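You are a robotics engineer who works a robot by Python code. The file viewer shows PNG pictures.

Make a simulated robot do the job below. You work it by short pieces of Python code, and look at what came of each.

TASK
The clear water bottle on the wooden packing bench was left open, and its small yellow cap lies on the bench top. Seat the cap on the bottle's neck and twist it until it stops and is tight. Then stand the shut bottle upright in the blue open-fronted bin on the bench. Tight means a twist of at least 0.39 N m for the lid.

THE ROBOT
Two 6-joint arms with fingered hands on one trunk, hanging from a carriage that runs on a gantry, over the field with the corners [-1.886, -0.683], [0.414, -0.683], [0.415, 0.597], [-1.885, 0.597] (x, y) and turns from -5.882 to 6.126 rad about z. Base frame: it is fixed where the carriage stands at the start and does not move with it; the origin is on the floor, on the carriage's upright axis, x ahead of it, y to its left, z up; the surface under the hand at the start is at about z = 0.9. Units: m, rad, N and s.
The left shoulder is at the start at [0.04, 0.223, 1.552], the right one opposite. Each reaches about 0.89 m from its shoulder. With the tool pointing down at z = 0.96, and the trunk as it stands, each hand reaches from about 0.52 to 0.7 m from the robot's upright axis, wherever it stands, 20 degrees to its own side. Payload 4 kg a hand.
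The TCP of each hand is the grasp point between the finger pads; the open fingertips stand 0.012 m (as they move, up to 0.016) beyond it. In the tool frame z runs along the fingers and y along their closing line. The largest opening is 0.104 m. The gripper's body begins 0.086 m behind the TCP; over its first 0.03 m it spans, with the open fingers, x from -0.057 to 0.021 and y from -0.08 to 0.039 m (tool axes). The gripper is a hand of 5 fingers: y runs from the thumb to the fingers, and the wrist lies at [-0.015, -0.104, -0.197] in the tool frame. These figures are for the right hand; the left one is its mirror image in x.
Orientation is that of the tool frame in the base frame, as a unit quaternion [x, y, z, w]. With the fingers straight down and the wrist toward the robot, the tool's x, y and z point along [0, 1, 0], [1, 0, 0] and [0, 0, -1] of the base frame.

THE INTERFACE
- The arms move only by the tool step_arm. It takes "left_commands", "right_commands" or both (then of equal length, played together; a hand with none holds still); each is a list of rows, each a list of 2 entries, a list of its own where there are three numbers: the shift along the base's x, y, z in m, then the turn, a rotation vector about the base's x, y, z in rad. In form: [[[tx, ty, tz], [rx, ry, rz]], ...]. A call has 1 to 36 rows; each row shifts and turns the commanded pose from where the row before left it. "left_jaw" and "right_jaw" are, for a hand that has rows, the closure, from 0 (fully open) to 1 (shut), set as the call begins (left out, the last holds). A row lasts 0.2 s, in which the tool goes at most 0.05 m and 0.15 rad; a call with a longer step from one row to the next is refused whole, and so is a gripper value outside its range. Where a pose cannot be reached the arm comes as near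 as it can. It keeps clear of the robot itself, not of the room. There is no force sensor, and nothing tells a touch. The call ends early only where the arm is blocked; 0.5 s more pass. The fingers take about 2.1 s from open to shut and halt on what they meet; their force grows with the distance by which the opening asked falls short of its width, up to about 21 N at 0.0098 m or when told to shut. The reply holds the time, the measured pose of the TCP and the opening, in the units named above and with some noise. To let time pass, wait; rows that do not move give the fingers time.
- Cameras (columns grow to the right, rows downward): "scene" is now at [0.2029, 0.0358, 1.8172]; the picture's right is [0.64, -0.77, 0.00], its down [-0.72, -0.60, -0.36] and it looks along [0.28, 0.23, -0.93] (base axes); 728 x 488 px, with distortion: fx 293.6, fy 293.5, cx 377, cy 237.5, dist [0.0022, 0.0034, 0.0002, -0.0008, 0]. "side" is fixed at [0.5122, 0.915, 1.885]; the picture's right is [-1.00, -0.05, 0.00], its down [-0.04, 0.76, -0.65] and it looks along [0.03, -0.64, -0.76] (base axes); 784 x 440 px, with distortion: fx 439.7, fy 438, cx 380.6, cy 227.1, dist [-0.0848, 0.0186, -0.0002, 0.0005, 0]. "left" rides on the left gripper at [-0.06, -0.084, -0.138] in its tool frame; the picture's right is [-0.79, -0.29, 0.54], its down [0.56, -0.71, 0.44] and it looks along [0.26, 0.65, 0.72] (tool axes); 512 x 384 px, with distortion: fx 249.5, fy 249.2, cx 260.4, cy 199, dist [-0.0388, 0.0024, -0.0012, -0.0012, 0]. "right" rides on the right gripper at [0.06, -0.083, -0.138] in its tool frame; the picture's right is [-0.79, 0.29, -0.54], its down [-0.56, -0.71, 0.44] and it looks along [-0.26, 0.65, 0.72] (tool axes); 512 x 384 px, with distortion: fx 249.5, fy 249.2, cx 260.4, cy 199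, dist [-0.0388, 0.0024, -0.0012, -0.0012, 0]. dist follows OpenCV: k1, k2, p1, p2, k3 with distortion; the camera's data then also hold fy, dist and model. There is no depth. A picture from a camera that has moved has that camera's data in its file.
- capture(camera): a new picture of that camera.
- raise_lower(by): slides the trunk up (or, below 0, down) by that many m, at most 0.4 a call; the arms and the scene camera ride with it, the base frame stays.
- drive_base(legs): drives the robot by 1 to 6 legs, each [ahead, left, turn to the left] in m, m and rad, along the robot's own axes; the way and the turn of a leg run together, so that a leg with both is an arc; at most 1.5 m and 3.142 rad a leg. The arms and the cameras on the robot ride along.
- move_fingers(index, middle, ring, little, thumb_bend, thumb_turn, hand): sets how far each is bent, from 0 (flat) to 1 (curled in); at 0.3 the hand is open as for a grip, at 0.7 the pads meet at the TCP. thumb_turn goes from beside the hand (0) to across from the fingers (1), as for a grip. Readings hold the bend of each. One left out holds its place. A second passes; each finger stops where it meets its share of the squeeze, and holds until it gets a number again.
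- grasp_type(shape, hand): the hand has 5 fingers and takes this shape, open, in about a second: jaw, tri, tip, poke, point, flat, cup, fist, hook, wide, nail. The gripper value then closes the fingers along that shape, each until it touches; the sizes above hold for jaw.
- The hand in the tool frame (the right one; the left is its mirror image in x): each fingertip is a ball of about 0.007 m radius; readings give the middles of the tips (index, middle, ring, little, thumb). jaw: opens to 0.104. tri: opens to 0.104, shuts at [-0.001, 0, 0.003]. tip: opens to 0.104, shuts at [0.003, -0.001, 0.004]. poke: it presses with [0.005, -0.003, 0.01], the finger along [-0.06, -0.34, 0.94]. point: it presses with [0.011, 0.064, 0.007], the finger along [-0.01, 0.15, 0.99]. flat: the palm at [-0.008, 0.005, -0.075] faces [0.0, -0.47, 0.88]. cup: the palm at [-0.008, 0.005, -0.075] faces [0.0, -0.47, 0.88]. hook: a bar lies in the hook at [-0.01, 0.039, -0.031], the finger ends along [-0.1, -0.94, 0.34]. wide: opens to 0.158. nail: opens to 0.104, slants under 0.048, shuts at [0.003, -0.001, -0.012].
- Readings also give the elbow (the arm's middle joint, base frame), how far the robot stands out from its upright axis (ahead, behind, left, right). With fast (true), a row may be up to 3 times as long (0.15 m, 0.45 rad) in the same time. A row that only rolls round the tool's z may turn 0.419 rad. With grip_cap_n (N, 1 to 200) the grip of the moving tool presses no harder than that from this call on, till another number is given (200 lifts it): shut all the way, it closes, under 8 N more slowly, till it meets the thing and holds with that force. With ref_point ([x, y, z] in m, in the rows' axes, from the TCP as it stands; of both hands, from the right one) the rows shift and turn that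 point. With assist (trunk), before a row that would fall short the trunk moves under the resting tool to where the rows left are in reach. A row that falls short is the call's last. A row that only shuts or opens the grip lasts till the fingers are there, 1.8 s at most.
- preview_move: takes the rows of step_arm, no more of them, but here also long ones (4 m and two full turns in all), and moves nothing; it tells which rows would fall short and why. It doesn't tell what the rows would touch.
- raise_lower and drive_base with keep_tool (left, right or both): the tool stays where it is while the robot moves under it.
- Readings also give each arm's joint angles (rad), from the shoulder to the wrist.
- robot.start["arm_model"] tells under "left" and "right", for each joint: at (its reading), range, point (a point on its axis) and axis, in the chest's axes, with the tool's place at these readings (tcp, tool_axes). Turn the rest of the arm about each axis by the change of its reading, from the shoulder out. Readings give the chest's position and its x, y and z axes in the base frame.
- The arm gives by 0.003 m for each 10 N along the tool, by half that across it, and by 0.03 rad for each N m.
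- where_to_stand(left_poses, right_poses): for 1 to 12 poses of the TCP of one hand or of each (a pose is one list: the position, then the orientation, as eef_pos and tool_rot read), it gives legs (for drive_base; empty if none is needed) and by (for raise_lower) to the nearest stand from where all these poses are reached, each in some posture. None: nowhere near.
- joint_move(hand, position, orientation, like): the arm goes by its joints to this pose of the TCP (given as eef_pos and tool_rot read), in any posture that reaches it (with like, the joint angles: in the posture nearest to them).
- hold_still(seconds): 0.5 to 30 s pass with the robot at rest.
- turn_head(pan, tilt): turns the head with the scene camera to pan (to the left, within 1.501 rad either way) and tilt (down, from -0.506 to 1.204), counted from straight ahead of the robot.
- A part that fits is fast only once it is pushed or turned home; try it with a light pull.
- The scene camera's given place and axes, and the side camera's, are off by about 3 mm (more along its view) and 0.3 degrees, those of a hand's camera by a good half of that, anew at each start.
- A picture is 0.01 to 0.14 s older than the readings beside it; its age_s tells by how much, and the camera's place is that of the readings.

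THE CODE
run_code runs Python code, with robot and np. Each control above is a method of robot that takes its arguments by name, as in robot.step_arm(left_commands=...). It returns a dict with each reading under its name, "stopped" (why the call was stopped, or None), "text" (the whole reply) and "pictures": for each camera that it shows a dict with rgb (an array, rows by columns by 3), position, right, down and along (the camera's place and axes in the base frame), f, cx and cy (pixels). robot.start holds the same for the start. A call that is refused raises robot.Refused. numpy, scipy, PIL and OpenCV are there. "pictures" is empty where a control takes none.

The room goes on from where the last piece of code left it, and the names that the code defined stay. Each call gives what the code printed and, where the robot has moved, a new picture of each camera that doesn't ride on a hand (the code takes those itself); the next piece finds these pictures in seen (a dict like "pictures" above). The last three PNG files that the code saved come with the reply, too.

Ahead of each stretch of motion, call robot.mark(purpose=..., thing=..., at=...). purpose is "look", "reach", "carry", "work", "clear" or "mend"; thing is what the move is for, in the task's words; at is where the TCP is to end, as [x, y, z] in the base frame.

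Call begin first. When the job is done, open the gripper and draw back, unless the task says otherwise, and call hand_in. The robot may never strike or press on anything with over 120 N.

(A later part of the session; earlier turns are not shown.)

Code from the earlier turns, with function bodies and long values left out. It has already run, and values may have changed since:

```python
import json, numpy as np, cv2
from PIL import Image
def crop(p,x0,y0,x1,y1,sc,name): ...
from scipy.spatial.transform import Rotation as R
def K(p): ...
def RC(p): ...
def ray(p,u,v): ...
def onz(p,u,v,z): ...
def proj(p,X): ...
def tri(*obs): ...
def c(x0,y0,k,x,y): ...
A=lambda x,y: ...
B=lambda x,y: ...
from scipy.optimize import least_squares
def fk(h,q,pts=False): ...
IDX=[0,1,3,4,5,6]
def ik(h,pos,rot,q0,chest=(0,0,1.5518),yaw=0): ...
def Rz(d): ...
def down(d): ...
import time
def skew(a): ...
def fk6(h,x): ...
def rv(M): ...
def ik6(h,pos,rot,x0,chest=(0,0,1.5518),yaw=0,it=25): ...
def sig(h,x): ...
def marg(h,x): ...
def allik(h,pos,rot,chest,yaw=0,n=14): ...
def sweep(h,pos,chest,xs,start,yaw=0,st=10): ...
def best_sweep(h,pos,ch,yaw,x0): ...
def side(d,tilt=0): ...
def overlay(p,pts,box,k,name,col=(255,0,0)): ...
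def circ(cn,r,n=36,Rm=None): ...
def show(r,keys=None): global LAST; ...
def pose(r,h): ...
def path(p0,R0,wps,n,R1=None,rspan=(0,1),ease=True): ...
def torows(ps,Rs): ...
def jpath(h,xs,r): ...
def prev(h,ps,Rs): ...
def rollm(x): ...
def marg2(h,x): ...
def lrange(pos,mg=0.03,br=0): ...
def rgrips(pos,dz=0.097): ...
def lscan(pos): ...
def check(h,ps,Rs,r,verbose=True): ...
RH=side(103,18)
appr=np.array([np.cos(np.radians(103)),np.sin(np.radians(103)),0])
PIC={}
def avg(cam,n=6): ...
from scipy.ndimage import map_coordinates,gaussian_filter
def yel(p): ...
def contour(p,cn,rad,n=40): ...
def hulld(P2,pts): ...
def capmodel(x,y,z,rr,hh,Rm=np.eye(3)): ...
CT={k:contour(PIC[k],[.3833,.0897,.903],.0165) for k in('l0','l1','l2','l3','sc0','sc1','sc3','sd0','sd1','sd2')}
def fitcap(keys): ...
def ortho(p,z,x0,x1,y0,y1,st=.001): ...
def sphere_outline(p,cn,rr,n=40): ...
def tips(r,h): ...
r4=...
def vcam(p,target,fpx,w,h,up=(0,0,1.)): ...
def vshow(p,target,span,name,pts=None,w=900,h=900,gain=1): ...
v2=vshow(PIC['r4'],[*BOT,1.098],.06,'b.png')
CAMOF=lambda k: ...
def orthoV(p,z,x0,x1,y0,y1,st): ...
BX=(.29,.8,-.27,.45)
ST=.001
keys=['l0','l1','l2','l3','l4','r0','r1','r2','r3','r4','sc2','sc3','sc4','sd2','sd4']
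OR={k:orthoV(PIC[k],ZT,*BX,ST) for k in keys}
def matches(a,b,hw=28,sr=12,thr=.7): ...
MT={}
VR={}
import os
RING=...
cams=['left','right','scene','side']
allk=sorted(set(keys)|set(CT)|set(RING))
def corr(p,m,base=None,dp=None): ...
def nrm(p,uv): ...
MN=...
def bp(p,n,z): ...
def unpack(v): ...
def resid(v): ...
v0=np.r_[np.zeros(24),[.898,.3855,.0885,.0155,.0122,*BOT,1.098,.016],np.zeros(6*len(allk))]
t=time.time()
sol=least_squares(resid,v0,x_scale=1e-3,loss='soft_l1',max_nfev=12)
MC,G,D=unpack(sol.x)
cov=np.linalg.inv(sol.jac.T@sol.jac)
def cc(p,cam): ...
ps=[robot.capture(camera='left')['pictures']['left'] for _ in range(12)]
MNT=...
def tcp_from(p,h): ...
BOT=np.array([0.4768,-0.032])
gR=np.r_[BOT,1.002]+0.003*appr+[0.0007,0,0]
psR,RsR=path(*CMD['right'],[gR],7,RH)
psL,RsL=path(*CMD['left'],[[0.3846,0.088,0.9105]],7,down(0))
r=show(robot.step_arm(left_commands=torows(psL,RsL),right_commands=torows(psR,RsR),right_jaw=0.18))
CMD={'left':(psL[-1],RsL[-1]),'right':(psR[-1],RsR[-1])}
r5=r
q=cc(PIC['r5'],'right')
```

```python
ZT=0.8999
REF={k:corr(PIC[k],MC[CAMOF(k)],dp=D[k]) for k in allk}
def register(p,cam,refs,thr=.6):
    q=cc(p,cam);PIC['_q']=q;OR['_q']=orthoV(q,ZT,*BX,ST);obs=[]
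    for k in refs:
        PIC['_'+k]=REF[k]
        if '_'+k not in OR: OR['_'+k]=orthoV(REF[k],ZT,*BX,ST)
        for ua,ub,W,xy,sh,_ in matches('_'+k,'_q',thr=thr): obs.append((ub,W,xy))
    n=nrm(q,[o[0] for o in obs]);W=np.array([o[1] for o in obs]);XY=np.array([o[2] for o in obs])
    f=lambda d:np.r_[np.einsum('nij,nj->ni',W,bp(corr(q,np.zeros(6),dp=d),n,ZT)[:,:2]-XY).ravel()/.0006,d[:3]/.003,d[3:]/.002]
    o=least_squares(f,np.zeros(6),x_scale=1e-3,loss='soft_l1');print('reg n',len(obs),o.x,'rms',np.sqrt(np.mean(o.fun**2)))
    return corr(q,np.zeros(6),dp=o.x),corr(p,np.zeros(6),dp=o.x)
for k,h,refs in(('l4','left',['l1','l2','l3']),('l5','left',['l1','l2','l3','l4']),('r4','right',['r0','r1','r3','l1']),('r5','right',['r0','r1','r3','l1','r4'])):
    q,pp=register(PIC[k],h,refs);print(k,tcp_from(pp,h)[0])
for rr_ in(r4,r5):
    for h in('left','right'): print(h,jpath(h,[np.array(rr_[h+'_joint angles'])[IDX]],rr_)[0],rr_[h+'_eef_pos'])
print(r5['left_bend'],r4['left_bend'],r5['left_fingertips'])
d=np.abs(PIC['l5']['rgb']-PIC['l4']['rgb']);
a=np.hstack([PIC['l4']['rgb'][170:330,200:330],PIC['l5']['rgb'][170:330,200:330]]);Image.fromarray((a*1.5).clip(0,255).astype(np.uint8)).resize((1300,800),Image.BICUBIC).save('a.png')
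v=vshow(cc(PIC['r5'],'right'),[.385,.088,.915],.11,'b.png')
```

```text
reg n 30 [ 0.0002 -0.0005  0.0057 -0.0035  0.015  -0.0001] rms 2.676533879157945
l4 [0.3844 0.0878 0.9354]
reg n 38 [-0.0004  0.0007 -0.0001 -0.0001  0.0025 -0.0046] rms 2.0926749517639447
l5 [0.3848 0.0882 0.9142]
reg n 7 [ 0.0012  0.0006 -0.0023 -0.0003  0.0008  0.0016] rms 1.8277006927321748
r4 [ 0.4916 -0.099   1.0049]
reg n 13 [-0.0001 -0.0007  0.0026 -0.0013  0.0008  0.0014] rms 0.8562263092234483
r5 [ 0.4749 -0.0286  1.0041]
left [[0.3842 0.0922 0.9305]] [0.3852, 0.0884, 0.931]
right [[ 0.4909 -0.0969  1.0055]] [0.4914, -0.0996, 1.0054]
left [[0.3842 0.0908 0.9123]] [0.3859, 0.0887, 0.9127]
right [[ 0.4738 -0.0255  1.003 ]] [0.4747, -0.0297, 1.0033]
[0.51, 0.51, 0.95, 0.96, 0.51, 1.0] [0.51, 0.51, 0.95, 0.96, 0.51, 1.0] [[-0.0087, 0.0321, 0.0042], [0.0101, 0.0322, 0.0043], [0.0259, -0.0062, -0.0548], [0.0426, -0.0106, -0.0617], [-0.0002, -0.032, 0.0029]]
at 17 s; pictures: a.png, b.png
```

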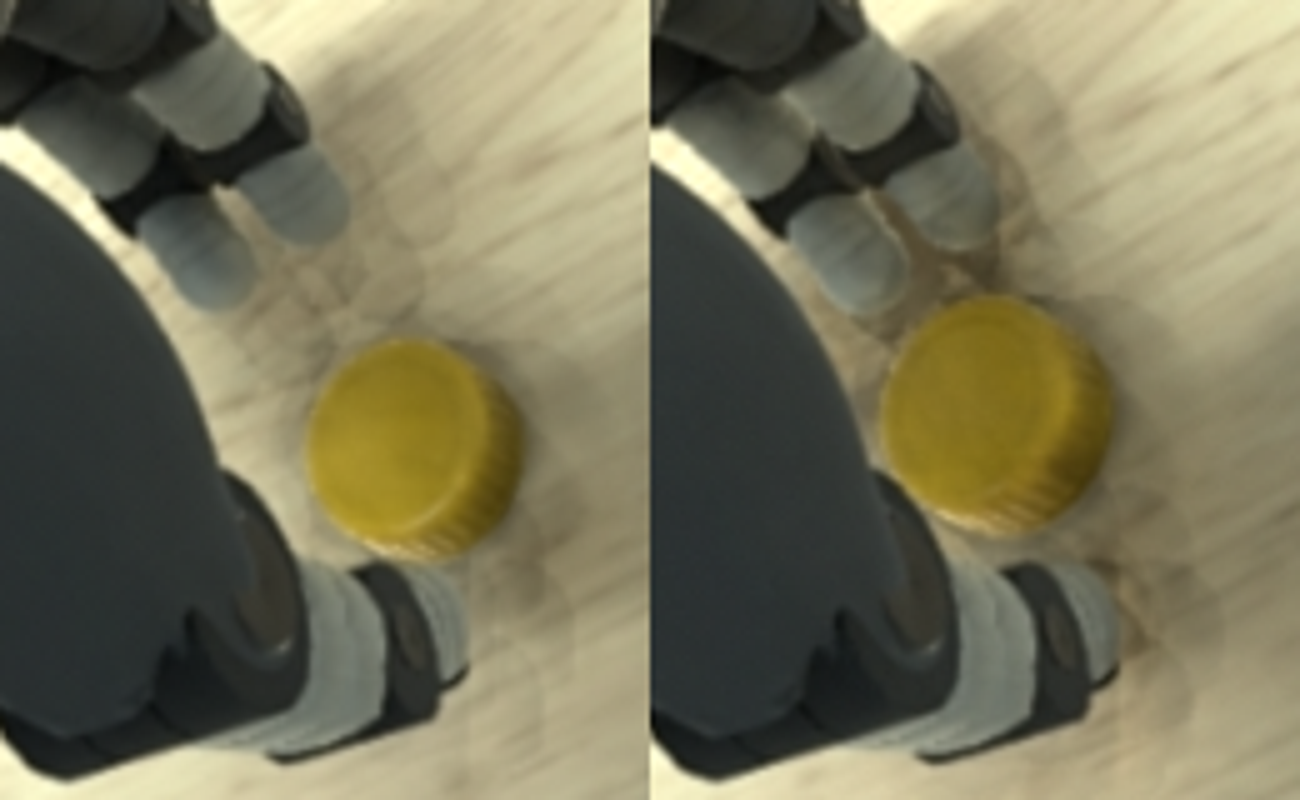

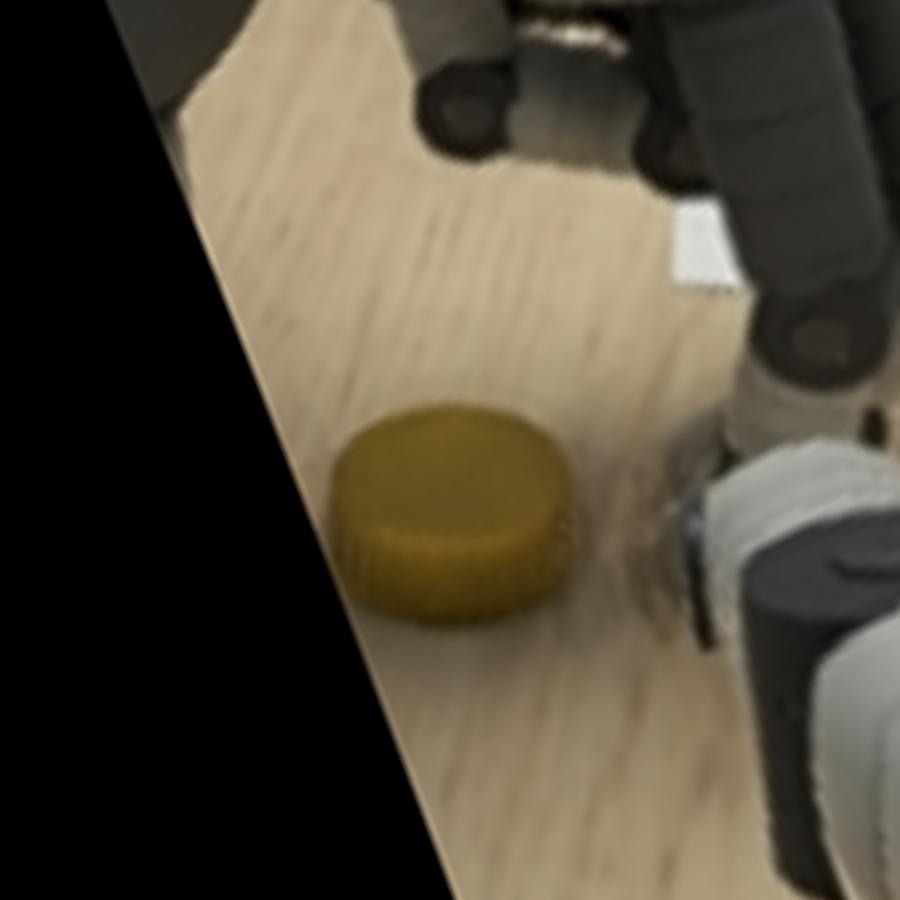

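```python
Z=[[0,0,0],[0,0,0]]
dL=np.array([-0.0008,-0.0003,-0.0015]);dR=np.array([0.0015,0,0])
robot.mark(purpose='reach',thing='grip the yellow cap (left) and the water bottle (right)',at=(CMD['left'][0]+dL).tolist())
r=show(robot.step_arm(left_commands=[[dL.tolist(),[0,0,0]]]+[Z]*4,right_commands=[[dR.tolist(),[0,0,0]]]+[Z]*4,left_jaw=1,right_jaw=1))
CMD={'left':(CMD['left'][0]+dL,CMD['left'][1]),'right':(CMD['right'][0]+dR,CMD['right'][1])}
PIC['l6']=avg('left',4);PIC['r6']=avg('right',4);r6=r
for h in('left','right'):print(h,r[h+'_bend'],r[h+'_fingertips'],rv(pose(r,h)[1]@CMD[h][1].T))
crop(PIC['l6'],200,170,330,330,6,'a.png');crop(PIC['r6'],0,0,512,384,2,'b.png');PIC['sc6']=avg('scene',4);crop(PIC['sc6'],360,90,540,220,5,'c.png')
```

```text
t 18.1 stopped None
left [0.3854 0.0884 0.9132] [0.707 0.707 0.001 0.003] w 0.021 q [ 0.36   0.04   1.719  0.04  -1.429  0.007]
right [ 0.4788 -0.0301  1.0015] [ 0.503  0.633  0.366 -0.461] w 0.0588 q [ 0.86  -0.347  0.77   0.967 -0.937  0.112]
chest [-0.195, -0.194, 1.2966] [-0.1914, -0.1901, -0.002]
left [0.62, 0.64, 0.95, 0.96, 0.58, 1.0] [[-0.0072, 0.0161, 0.0038], [0.0096, 0.0145, 0.004], [0.0259, -0.0062, -0.0548], [0.0416, -0.0104, -0.0613], [0.0007, -0.0256, 0.0036]] [-0.0028 -0.0057  0.    ]
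right [0.5, 0.49, 0.49, 0.55, 0.45, 0.99] [[0.0084, 0.0328, 0.0038], [-0.01, 0.0351, 0.0043], [-0.0296, 0.0349, 0.0002], [-0.0487, 0.0279, -0.0124], [0.0002, -0.0417, 0.0031]] [0.0018 0.0008 0.0013]
at 18 s; pictures: scene, side, a.png, b.png, c.png
```

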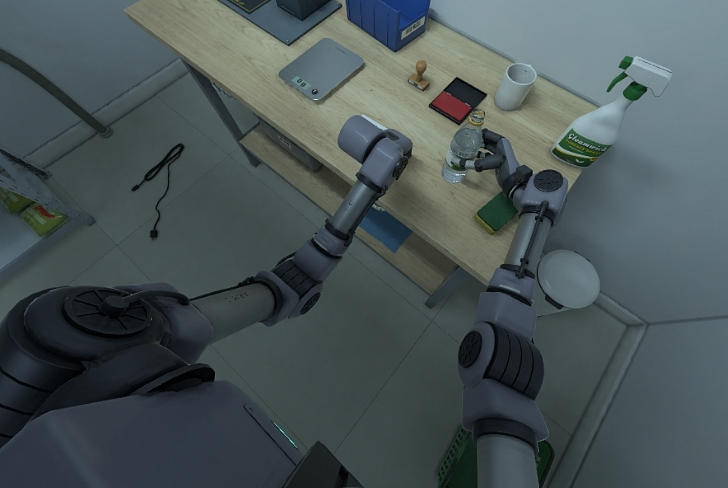

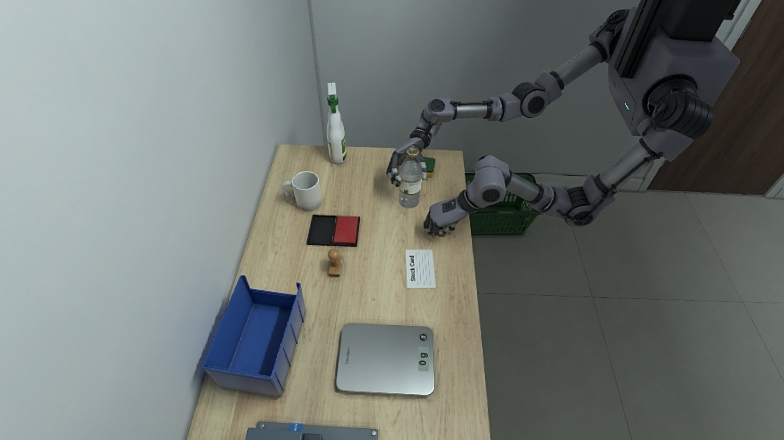

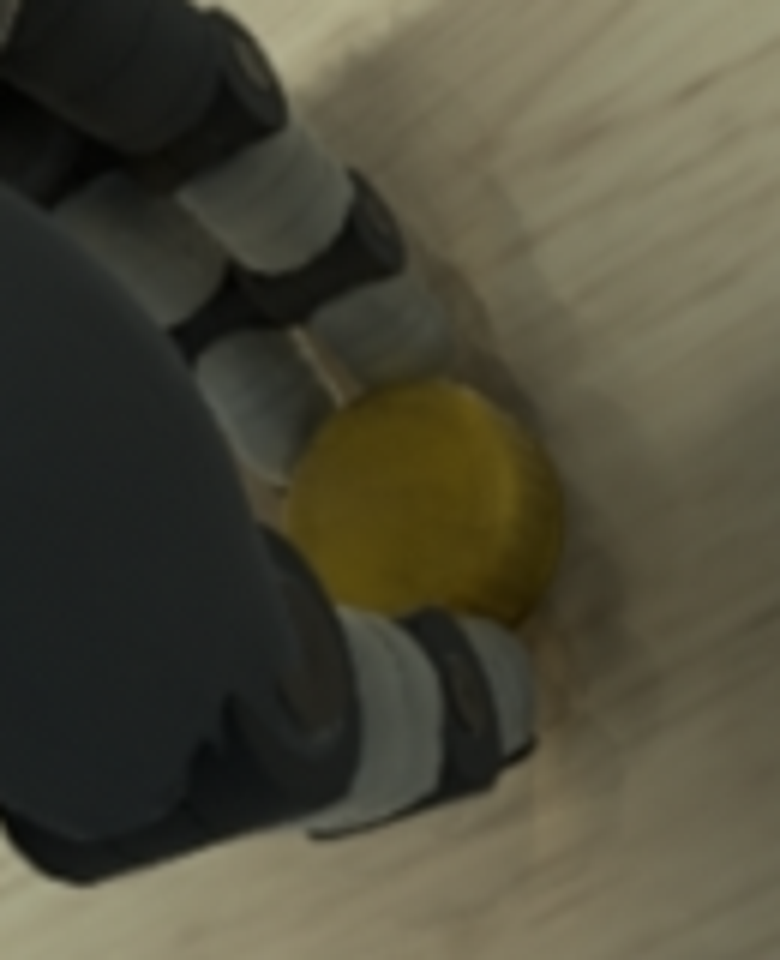

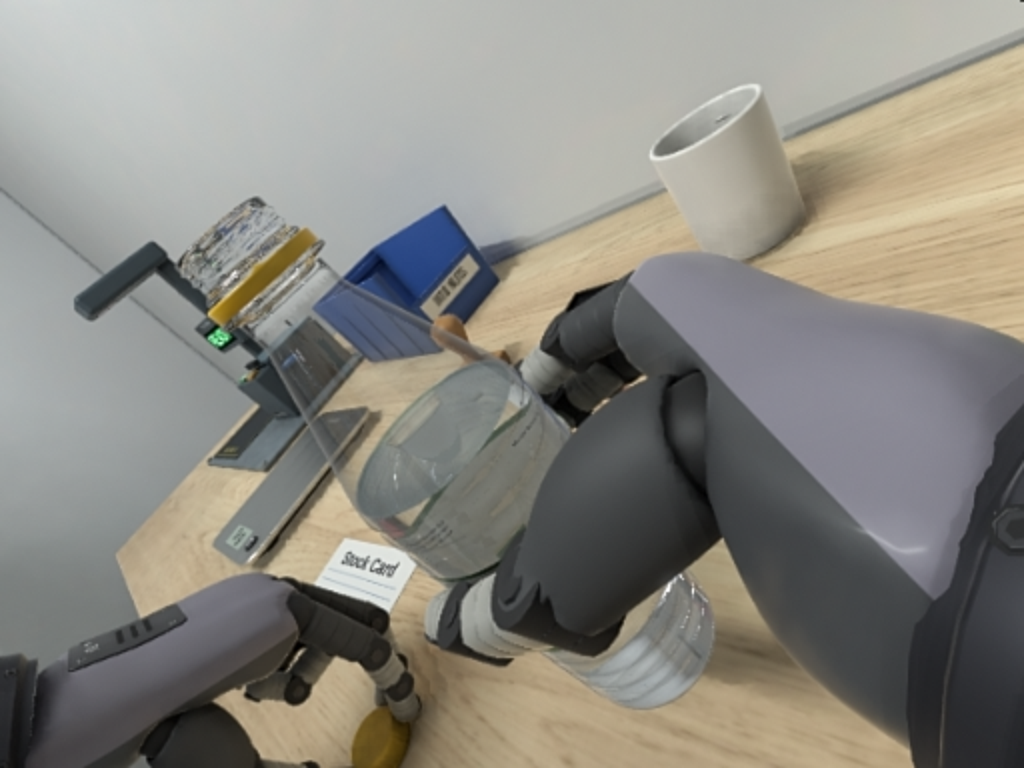

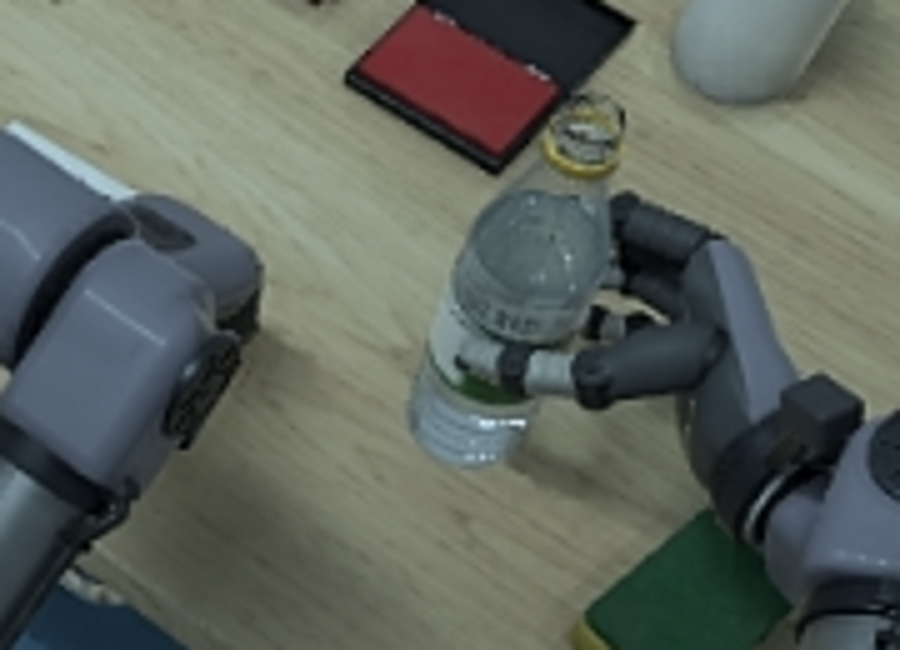

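```python
q6,pp=register(PIC['r6'],'right',['r0','r1','r3','l1','r4']);q5,_=register(PIC['r5'],'right',['r0','r1','r3','l1','r4'])
tiles=[]
pts=np.vstack([circ([*BOT,z],r_,60) for z,r_ in((.905,.03),(1.035,.032),(1.099,.016),(1.112,.0125))])
for q in(q5,q6):
    vshow(q,[*BOT,1.03],.24,'t.png',pts,w=700,h=1000);tiles.append(np.array(Image.open('t.png')))
Image.fromarray(np.hstack(tiles)).save('a.png')
PIC['sd6']=avg('side',6);tiles=[]
for k,cam in(('sc4','scene'),('sc6','scene'),('sd4','side'),('sd6','side')):
    q=register(PIC[k],cam,['sc3'])[0] if cam=='scene' else cc(PIC[k],cam)
    vshow(q,[*BOT,1.0],.08,'t.png',pts,w=350,h=1000);tiles.append(np.array(Image.open('t.png')))
Image.fromarray(np.hstack(tiles)).save('b.png');os.remove('t.png')
OFF=np.array([0.001,-0.0043,0.0])
Y0=85
hov=np.array([0.474,-0.0325,1.136])-down(Y0)@OFF
p0=CMD['left'][0]
psL,RsL=path(p0,down(0),[p0+[0,0,0.06],[0.392,0.078,1.07],[0.425,0.035,1.135],hov],20,down(Y0),(0.3,1))
check('left',psL,RsL,r)
print(robot.preview_move(left_commands=torows(psL,RsL))['text'])
```

```text
reg n 15 [-0.0011  0.0002  0.0012 -0.0026  0.0004  0.0005] rms 0.6830439806271519
reg n 13 [-0.0001 -0.0007  0.0026 -0.0013  0.0008  0.0014] rms 0.8562263092234483
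reg n 57 [ 0.0001  0.0001 -0.0001 -0.0001 -0.0002  0.0005] rms 0.2668973717448515
reg n 58 [ 0.0003  0.0002 -0.0001 -0.0005 -0.0005  0.0004] rms 0.2214066558045015
left max step 0.0237 0.132
   [0.3838 0.0877 0.909 ] [ 0.36  0.03  1.71  0.03 -1.42  0.  ] 0.0 0.121 0.237
   [0.3838 0.0877 0.9184] [ 0.37  0.03  1.73  0.03 -1.45  0.  ] 0.0 0.12 0.241
   [0.3838 0.0877 0.93  ] [ 0.38  0.03  1.75  0.03 -1.48  0.  ] 0.0 0.118 0.247
   [0.3838 0.0877 0.9435] [ 0.4   0.03  1.77  0.03 -1.52  0.  ] 0.0 0.116 0.255
   [0.3838 0.0877 0.9588] [ 0.42  0.03  1.79  0.03 -1.57  0.01] 0.0 0.114 0.264
   [0.3838 0.0877 0.9755] [ 0.45  0.03  1.81  0.03 -1.61  0.01] 0.0 0.112 0.275
   [0.3844 0.087  0.9939] [ 0.48  0.03  1.83  0.03 -1.66  0.01] 0.0 0.109 0.286
   [0.3856 0.0857 1.0135] [ 0.52  0.02  1.84 -0.   -1.71  0.03] 0.0 0.107 0.284
   [0.3873 0.0836 1.0336] [ 0.56 -0.04  1.83 -0.13 -1.75  0.1 ] 0.0 0.109 0.248
   [0.3896 0.0809 1.0532] [ 0.61 -0.09  1.8  -0.27 -1.78  0.18] 0.0 0.112 0.213
   [0.3923 0.0777 1.0716] [ 0.66 -0.13  1.76 -0.39 -1.81  0.26] 0.0 0.117 0.182
   [0.3972 0.0713 1.0915] [ 0.72 -0.18  1.7  -0.52 -1.83  0.34] 0.0 0.123 0.154
   [0.4049 0.0612 1.1115] [ 0.79 -0.23  1.62 -0.64 -1.85  0.45] 0.0 0.13 0.13
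   [0.414  0.0493 1.1272] [ 0.86 -0.26  1.51 -0.73 -1.87  0.57] 0.0 0.133 0.113
   [0.4233 0.0372 1.1347] [ 0.91 -0.29  1.4  -0.81 -1.88  0.7 ] 0.0 0.127 0.097
   [0.4323 0.0256 1.1353] [ 0.95 -0.31  1.29 -0.85 -1.9   0.85] 0.0 0.119 0.077
   [0.4419 0.0136 1.1356] [ 1.   -0.33  1.17 -0.88 -1.91  1.  ] 0.0 0.109 0.062
   [0.4514 0.0016 1.1358] [ 1.06 -0.34  1.04 -0.88 -1.93  1.14] 0.0 0.098 0.052
   [ 0.4604 -0.0097  1.1359] [ 1.12 -0.35  0.9  -0.87 -1.95  1.28] 0.0 0.085 0.045
   [ 0.4686 -0.0198  1.136 ] [ 1.19 -0.35  0.76 -0.84 -1.96  1.42] 0.0 0.072 0.04
   [ 0.4754 -0.0283  1.136 ] [ 1.26 -0.35  0.62 -0.8  -1.95  1.53] 0.0 0.059 0.038
every row is in reach
left fingertips at the last pose, as now bent (base frame): [[0.484, -0.013, 1.132], [0.467, -0.012, 1.132], [0.449, -0.033, 1.191], [0.432, -0.034, 1.198], [0.473, -0.053, 1.132]]
at 18 s; pictures: scene, side, a.png, b.png
```

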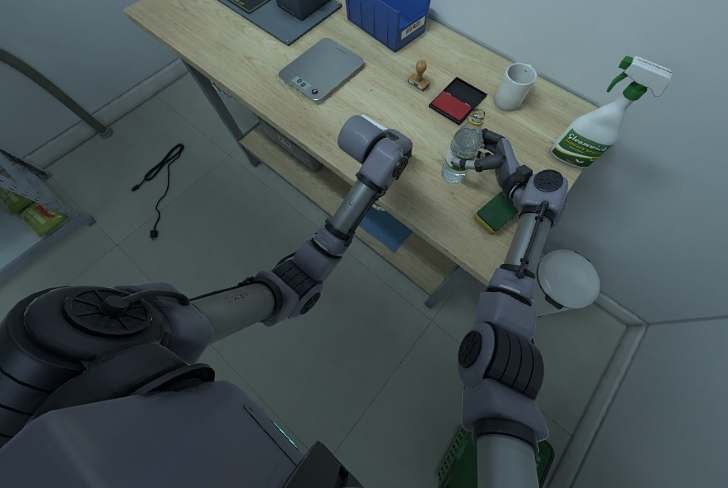

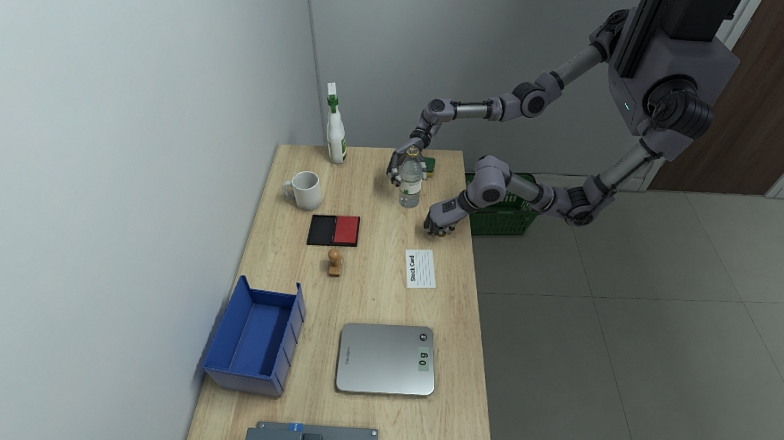

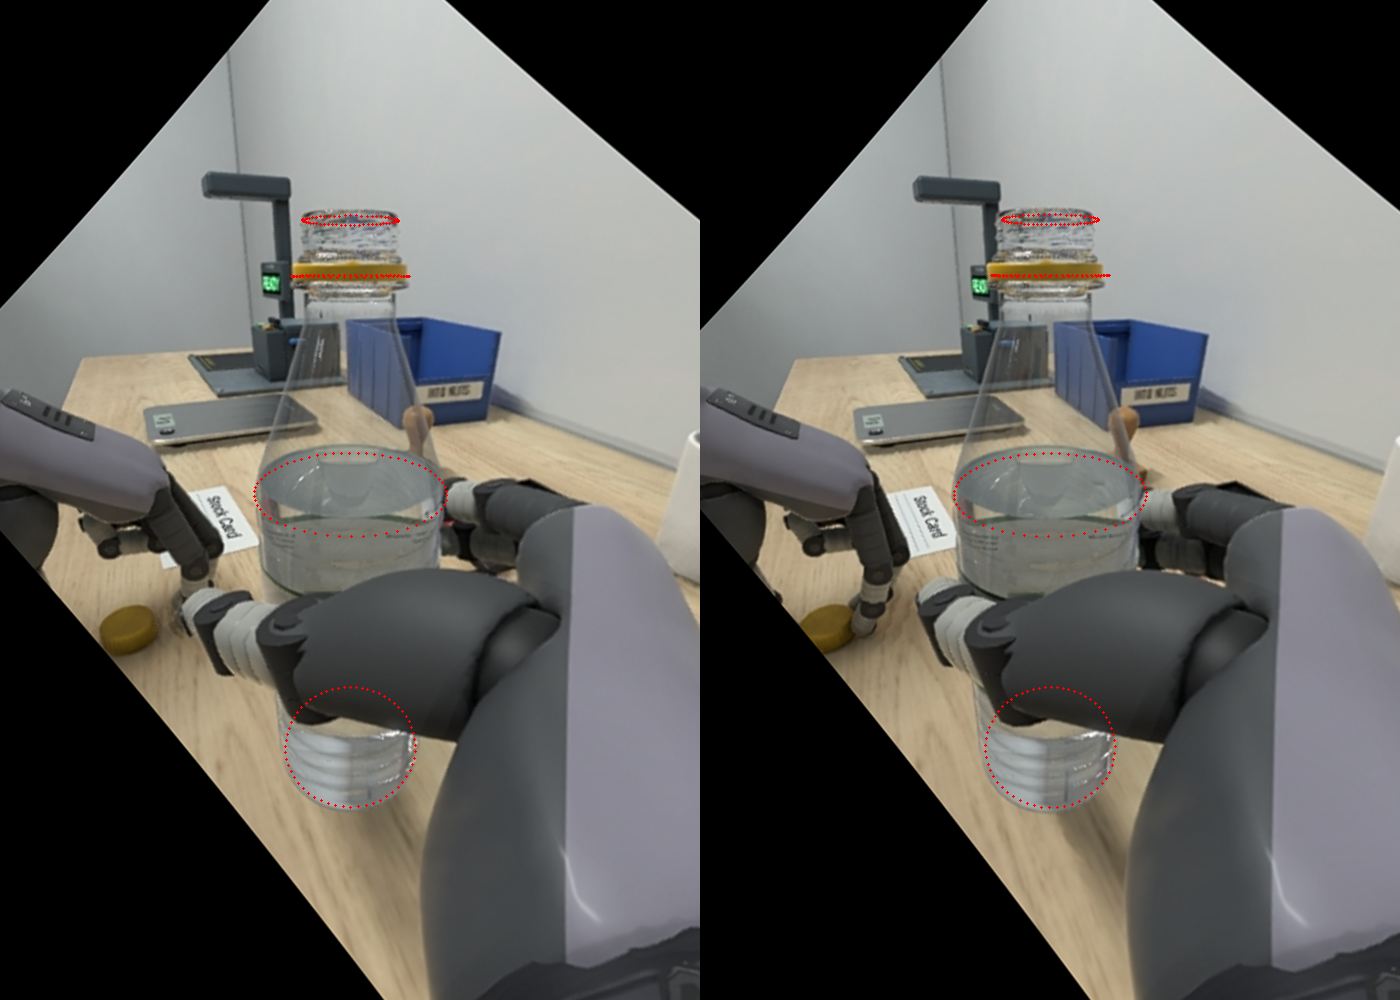

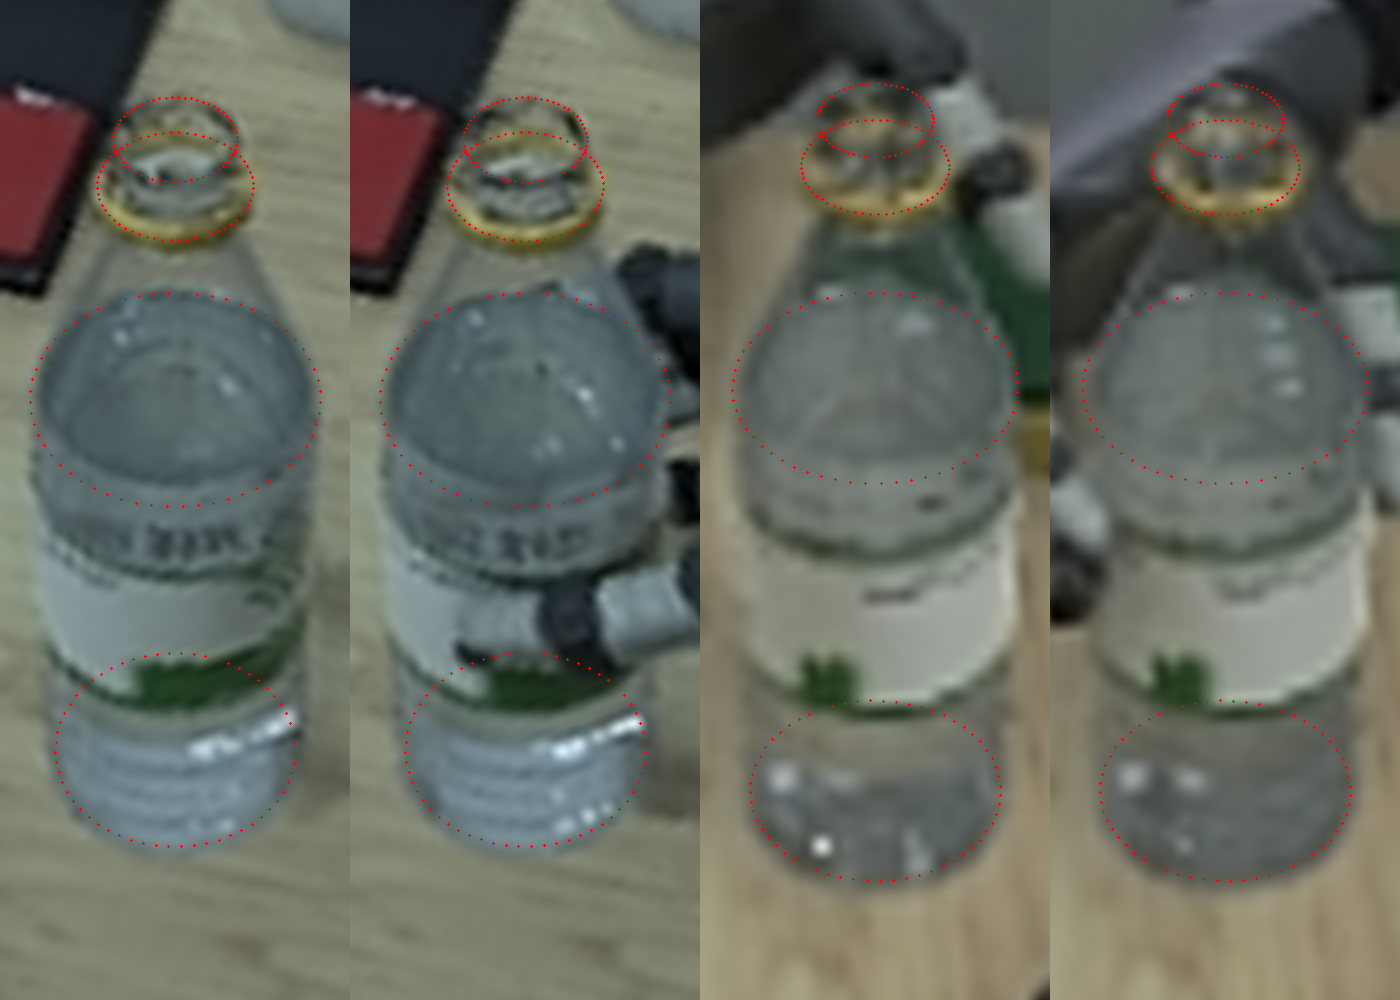

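```python
NK=np.array([0.476,-0.0318])
hov=np.r_[NK,1.136]-down(Y0)@OFF
psL,RsL=path(p0,down(0),[p0+[0,0,0.06],[0.392,0.078,1.07],[0.425,0.035,1.135],hov],20,down(Y0),(0.3,1))
robot.mark(purpose='carry',thing='yellow cap',at=hov.tolist())
r=show(robot.step_arm(left_commands=torows(psL,RsL)))
CMD['left']=(psL[-1],RsL[-1])
PIC['l7']=avg('left',4);PIC['r7']=avg('right',4);r7=r;PIC['sc7']=avg('scene',4);PIC['sd7']=avg('side',4)
for h in('left','right'):print(h,r[h+'_bend'],r[h+'_fingertips'],pose(r,h)[0]-CMD[h][0],rv(pose(r,h)[1]@CMD[h][1].T))
vl=vshow(cc(PIC['l7'],'left'),[*NK,1.115],.08,'a.png');vr=vshow(cc(PIC['r7'],'right'),[*NK,1.115],.08,'b.png')
tiles=[]
for k,cam in(('sc7','scene'),('sd7','side')):
    vshow(cc(PIC[k],cam),[*NK,1.115],.1,'t.png',w=600,h=600);tiles.append(np.array(Image.open('t.png')))
Image.fromarray(np.hstack(tiles)).save('c.png');os.remove('t.png')
```

```text
t 22.8 stopped None
left [ 0.478  -0.0272  1.1358] [0.044 0.999 0.    0.   ] w 0.0173 q [ 1.257 -0.344  0.623 -0.794 -1.948  1.534]
right [ 0.4769 -0.0297  1.0028] [ 0.503  0.633  0.367 -0.46 ] w 0.0491 q [ 0.857 -0.347  0.778  0.965 -0.939  0.112]
chest [-0.1955, -0.1941, 1.2966] [-0.1915, -0.1901, -0.002]
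left [0.62, 0.65, 1.0, 1.0, 0.59, 1.0] [[-0.0069, 0.0176, 0.0054], [0.0101, 0.0142, 0.0044], [0.0268, -0.0035, -0.0652], [0.0432, -0.007, -0.0691], [-0.0009, -0.0222, 0.0025]] [ 0.0006  0.0004 -0.0002] [ 0.      0.     -0.0008]
right [0.52, 0.51, 0.51, 0.57, 0.51, 1.0] [[0.0077, 0.0303, 0.0041], [-0.0097, 0.032, 0.0035], [-0.0295, 0.0333, 0.0005], [-0.0479, 0.0249, -0.0122], [-0.0007, -0.0374, 0.003]] [-0.0014 -0.0006  0.0008] [ 0.0021 -0.0014 -0.0004]
at 23 s; pictures: scene, side, a.png, b.png, c.png
```

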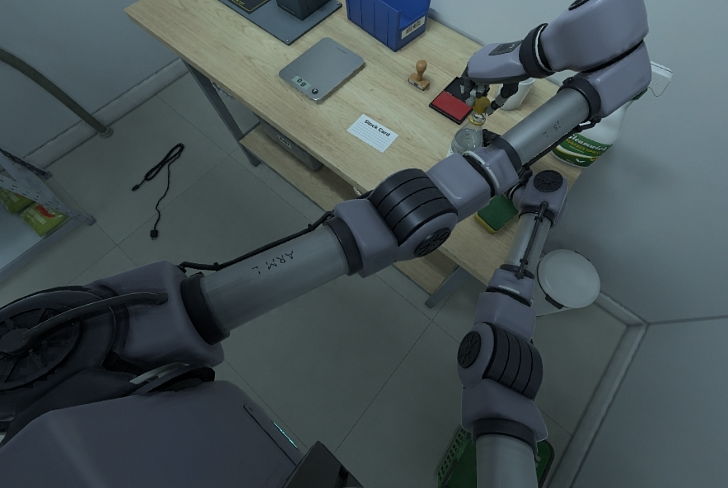

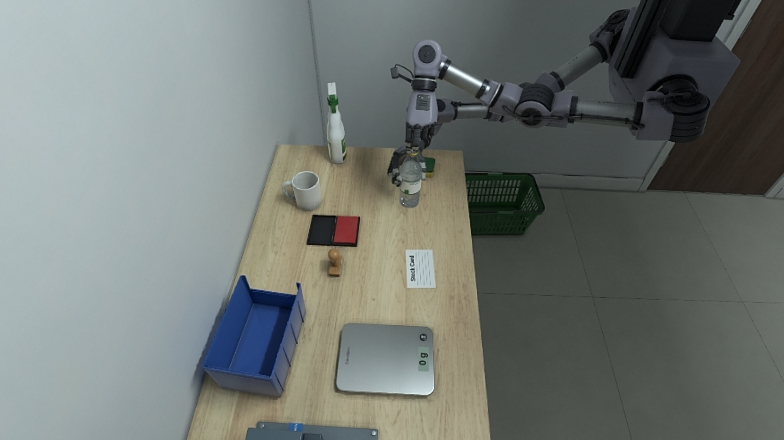

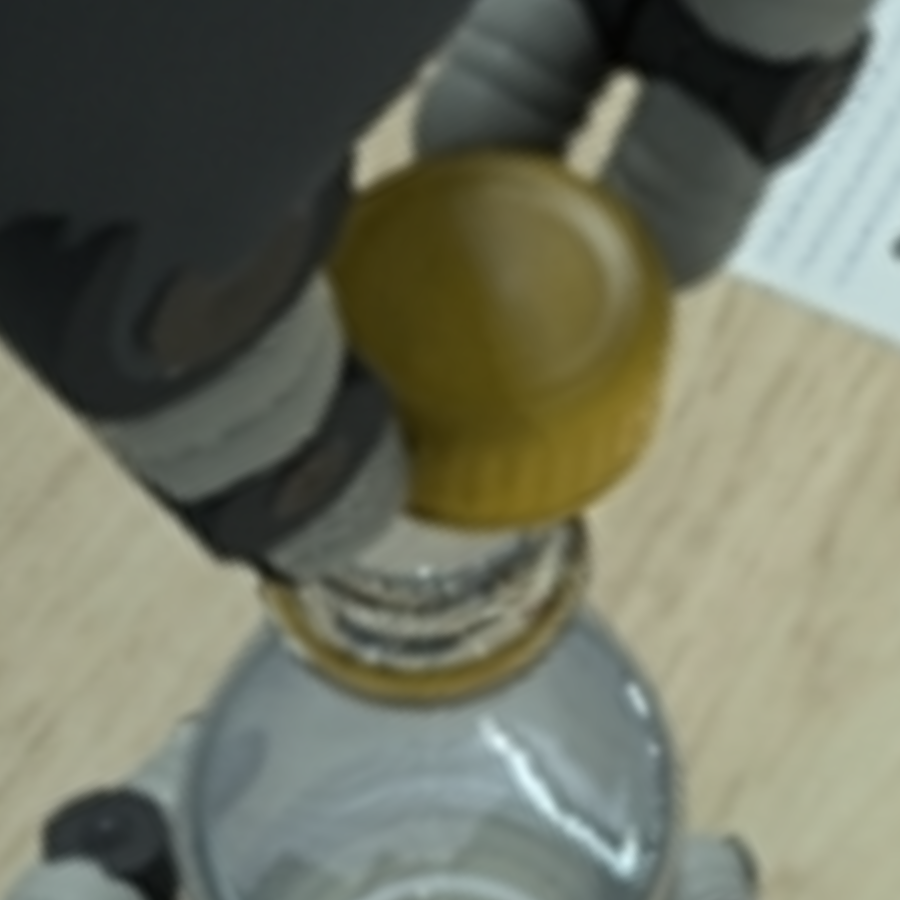

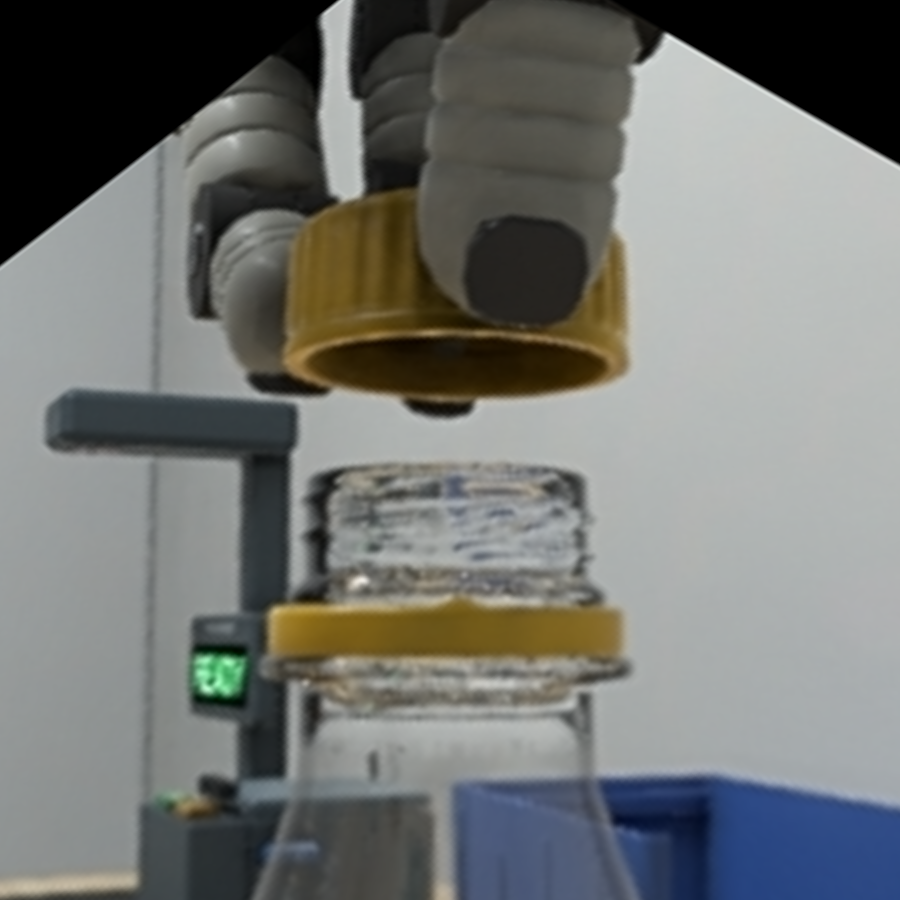

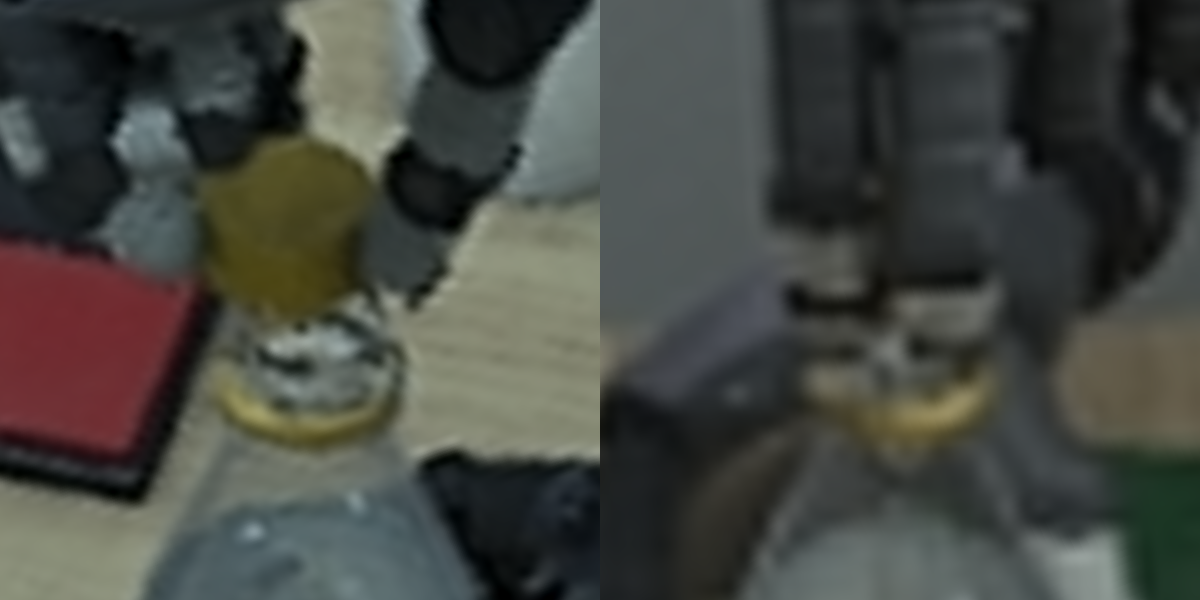

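```python
vs=vshow(cc(PIC['sc7'],'scene'),[*NK,1.115],.08,'c.png')
def edge_snap(v,pts,cn,rng=14):
    Y=gaussian_filter(yel(v),2);out=[]
    for p_ in np.array(pts,float):
        d=p_-cn;d/=np.linalg.norm(d);t=np.linspace(-rng,rng,57);val=map_coordinates(Y,[p_[1]+t*d[1],p_[0]+t*d[0]],order=1)
        g=-np.gradient(val);w=np.clip(g-0.4*g.max(),0,None);out.append(p_+d*(t*w).sum()/w.sum())
    return np.array(out)
capL=edge_snap(vl,[(500,150),(440,155),(390,172),(545,158),(600,183),(630,210),(655,245),(672,320),(668,370),(660,420),(645,458),(620,485),(560,518),(490,529),(430,520)],np.array([490,340.]))
capR=edge_snap(vr,[(283,355),(287,300),(290,260),(310,218),(345,199),(390,190),(629,350),(628,300),(626,262),(320,384),(380,395),(450,398),(520,396),(590,386),(615,377)],np.array([457,300.]))
ringL=edge_snap(vl,[(262,595),(285,640),(330,680),(380,700),(420,704),(470,698),(520,675),(560,640),(584,600)],np.array([425,570.]))
ringR=edge_snap(vr,[(269,620),(269,640),(626,620),(626,640),(350,656),(450,656),(550,656),(350,605),(400,605),(550,605)],np.array([447,630.]),8)
print(capL,capR,ringL,ringR)
def capm(c3,tl,rr=.0155): 
    Rm=R.from_rotvec([tl[0],tl[1],0]).as_matrix();up=Rm[:,2];b=np.array(c3)
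    return np.vstack([circ(b,rr,64,Rm),circ(b+up*0.002,rr,64,Rm),circ(b+up*0.0105,rr-.0003,64,Rm),circ(b+up*.0122,rr-0.0015,64,Rm)])
def ringm(c3,rr=.0159): return np.vstack([circ(np.array(c3)+[0,0,dz],rr,64) for dz in(-.0022,.0022)])
def sh(v,d): q=dict(v);q['position']=v['position']+d;return q
def f(x):
    a=sh(vl,x[10:13]);b=sh(vr,x[13:16]);cm=capm(x[0:3],x[3:5],x[8]);rm=ringm(x[5:8],x[9])
    rim=proj(b,circ(x[0:3],x[8],90,R.from_rotvec([x[3],x[4],0]).as_matrix()))
    return np.r_[hulld(proj(a,cm),capL)/3,hulld(proj(b,cm),capR)/2,hulld(proj(a,rm),ringL)/4,hulld(proj(b,rm),ringR)/2,(rim[:,1].min()-330)/2,x[10:16]/.0015,(x[8]-.0155)/.0003,(x[9]-.0159)/.0004]
o=least_squares(f,[*NK,1.124,0,0,*NK,1.099,.0155,.0159,0,0,0,0,0,0],x_scale=1e-3,loss='soft_l1');x=o.x
print('cap',x[:3],'tilt deg',np.degrees(x[3:5]),'ring',x[5:8],x[8:10],'cam',x[10:],'cap-ring',x[:3]-x[5:8],np.sqrt(np.mean(o.fun**2)))
def draw(v,pts,name,extra=None):
    im=v['rgb'].clip(0,255).astype(np.uint8).copy()
    for u,vv in proj(v,pts): cv2.circle(im,(int(round(u)),int(round(vv))),1,(255,0,0),-1)
    if extra is not None:
        for u,vv in extra: cv2.circle(im,(int(round(u)),int(round(vv))),3,(0,0,255),-1)
    Image.fromarray(im).save(name)
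pts=np.vstack([capm(x[0:3],x[3:5],x[8]),ringm(x[5:8],x[9]),circ(x[5:8]+[0,0,.0135],.0125,64)])
draw(sh(vl,x[10:13]),pts,'a.png',np.vstack([capL,ringL]));draw(sh(vr,x[13:16]),pts,'b.png',np.vstack([capR,ringR]));draw(vs,pts,'c.png')
X7=x.copy()
```

```text
[[500.3982 142.4335]
 [439.5336 153.2742]
 [393.1178 177.238 ]
 [548.2711 147.1756]
 [601.5223 180.8272]
 [633.6033 206.6541]
 [657.059  243.8145]
 [667.5468 320.4894]
 [661.8482 368.9632]
 [655.728  417.9896]
 [640.0142 454.2043]
 [616.113  480.6645]
 [560.6376 519.6212]
 [490.     529.4295]
 [429.9327 520.2019]] [[283.1018 354.9678]
 [285.5636 300.    ]
 [291.0236 260.2452]
 [312.0408 219.1384]
 [348.8512 202.473 ]
 [387.3511 185.651 ]
 [624.233  348.6142]
 [623.0379 300.    ]
 [621.9483 262.911 ]
 [314.8885 387.1341]
 [383.6597 390.4848]
 [449.8463 400.1512]
 [518.3953 393.5547]
 [585.8973 383.3471]
 [610.1364 374.6298]] [[265.7722 594.4214]
 [292.0288 636.4856]
 [332.2822 677.3575]
 [380.5843 698.312 ]
 [420.0896 701.5989]
 [468.6547 694.1734]
 [517.8677 672.6433]
 [556.1936 638.0263]
 [577.1819 598.7136]] [[266.9418 619.8844]
 [265.4368 640.2002]
 [621.8839 620.23  ]
 [621.9626 639.7744]
 [350.6311 655.8308]
 [449.9344 655.431 ]
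 [549.5179 655.8783]
 [353.7986 605.979 ]
 [401.6893 605.8986]
 [550.9661 604.7655]]
cap [ 0.4779 -0.0284  1.1247] tilt deg [-1.2583  0.7936] ring [ 0.4749 -0.0332  1.1001] [0.0157 0.0155] cam [ 0.0005  0.0011 -0.0012 -0.0005 -0.0011  0.0012] cap-ring [0.003  0.0048 0.0246] 1.3622835049880102
at 23 s; pictures: a.png, b.png, c.png
```

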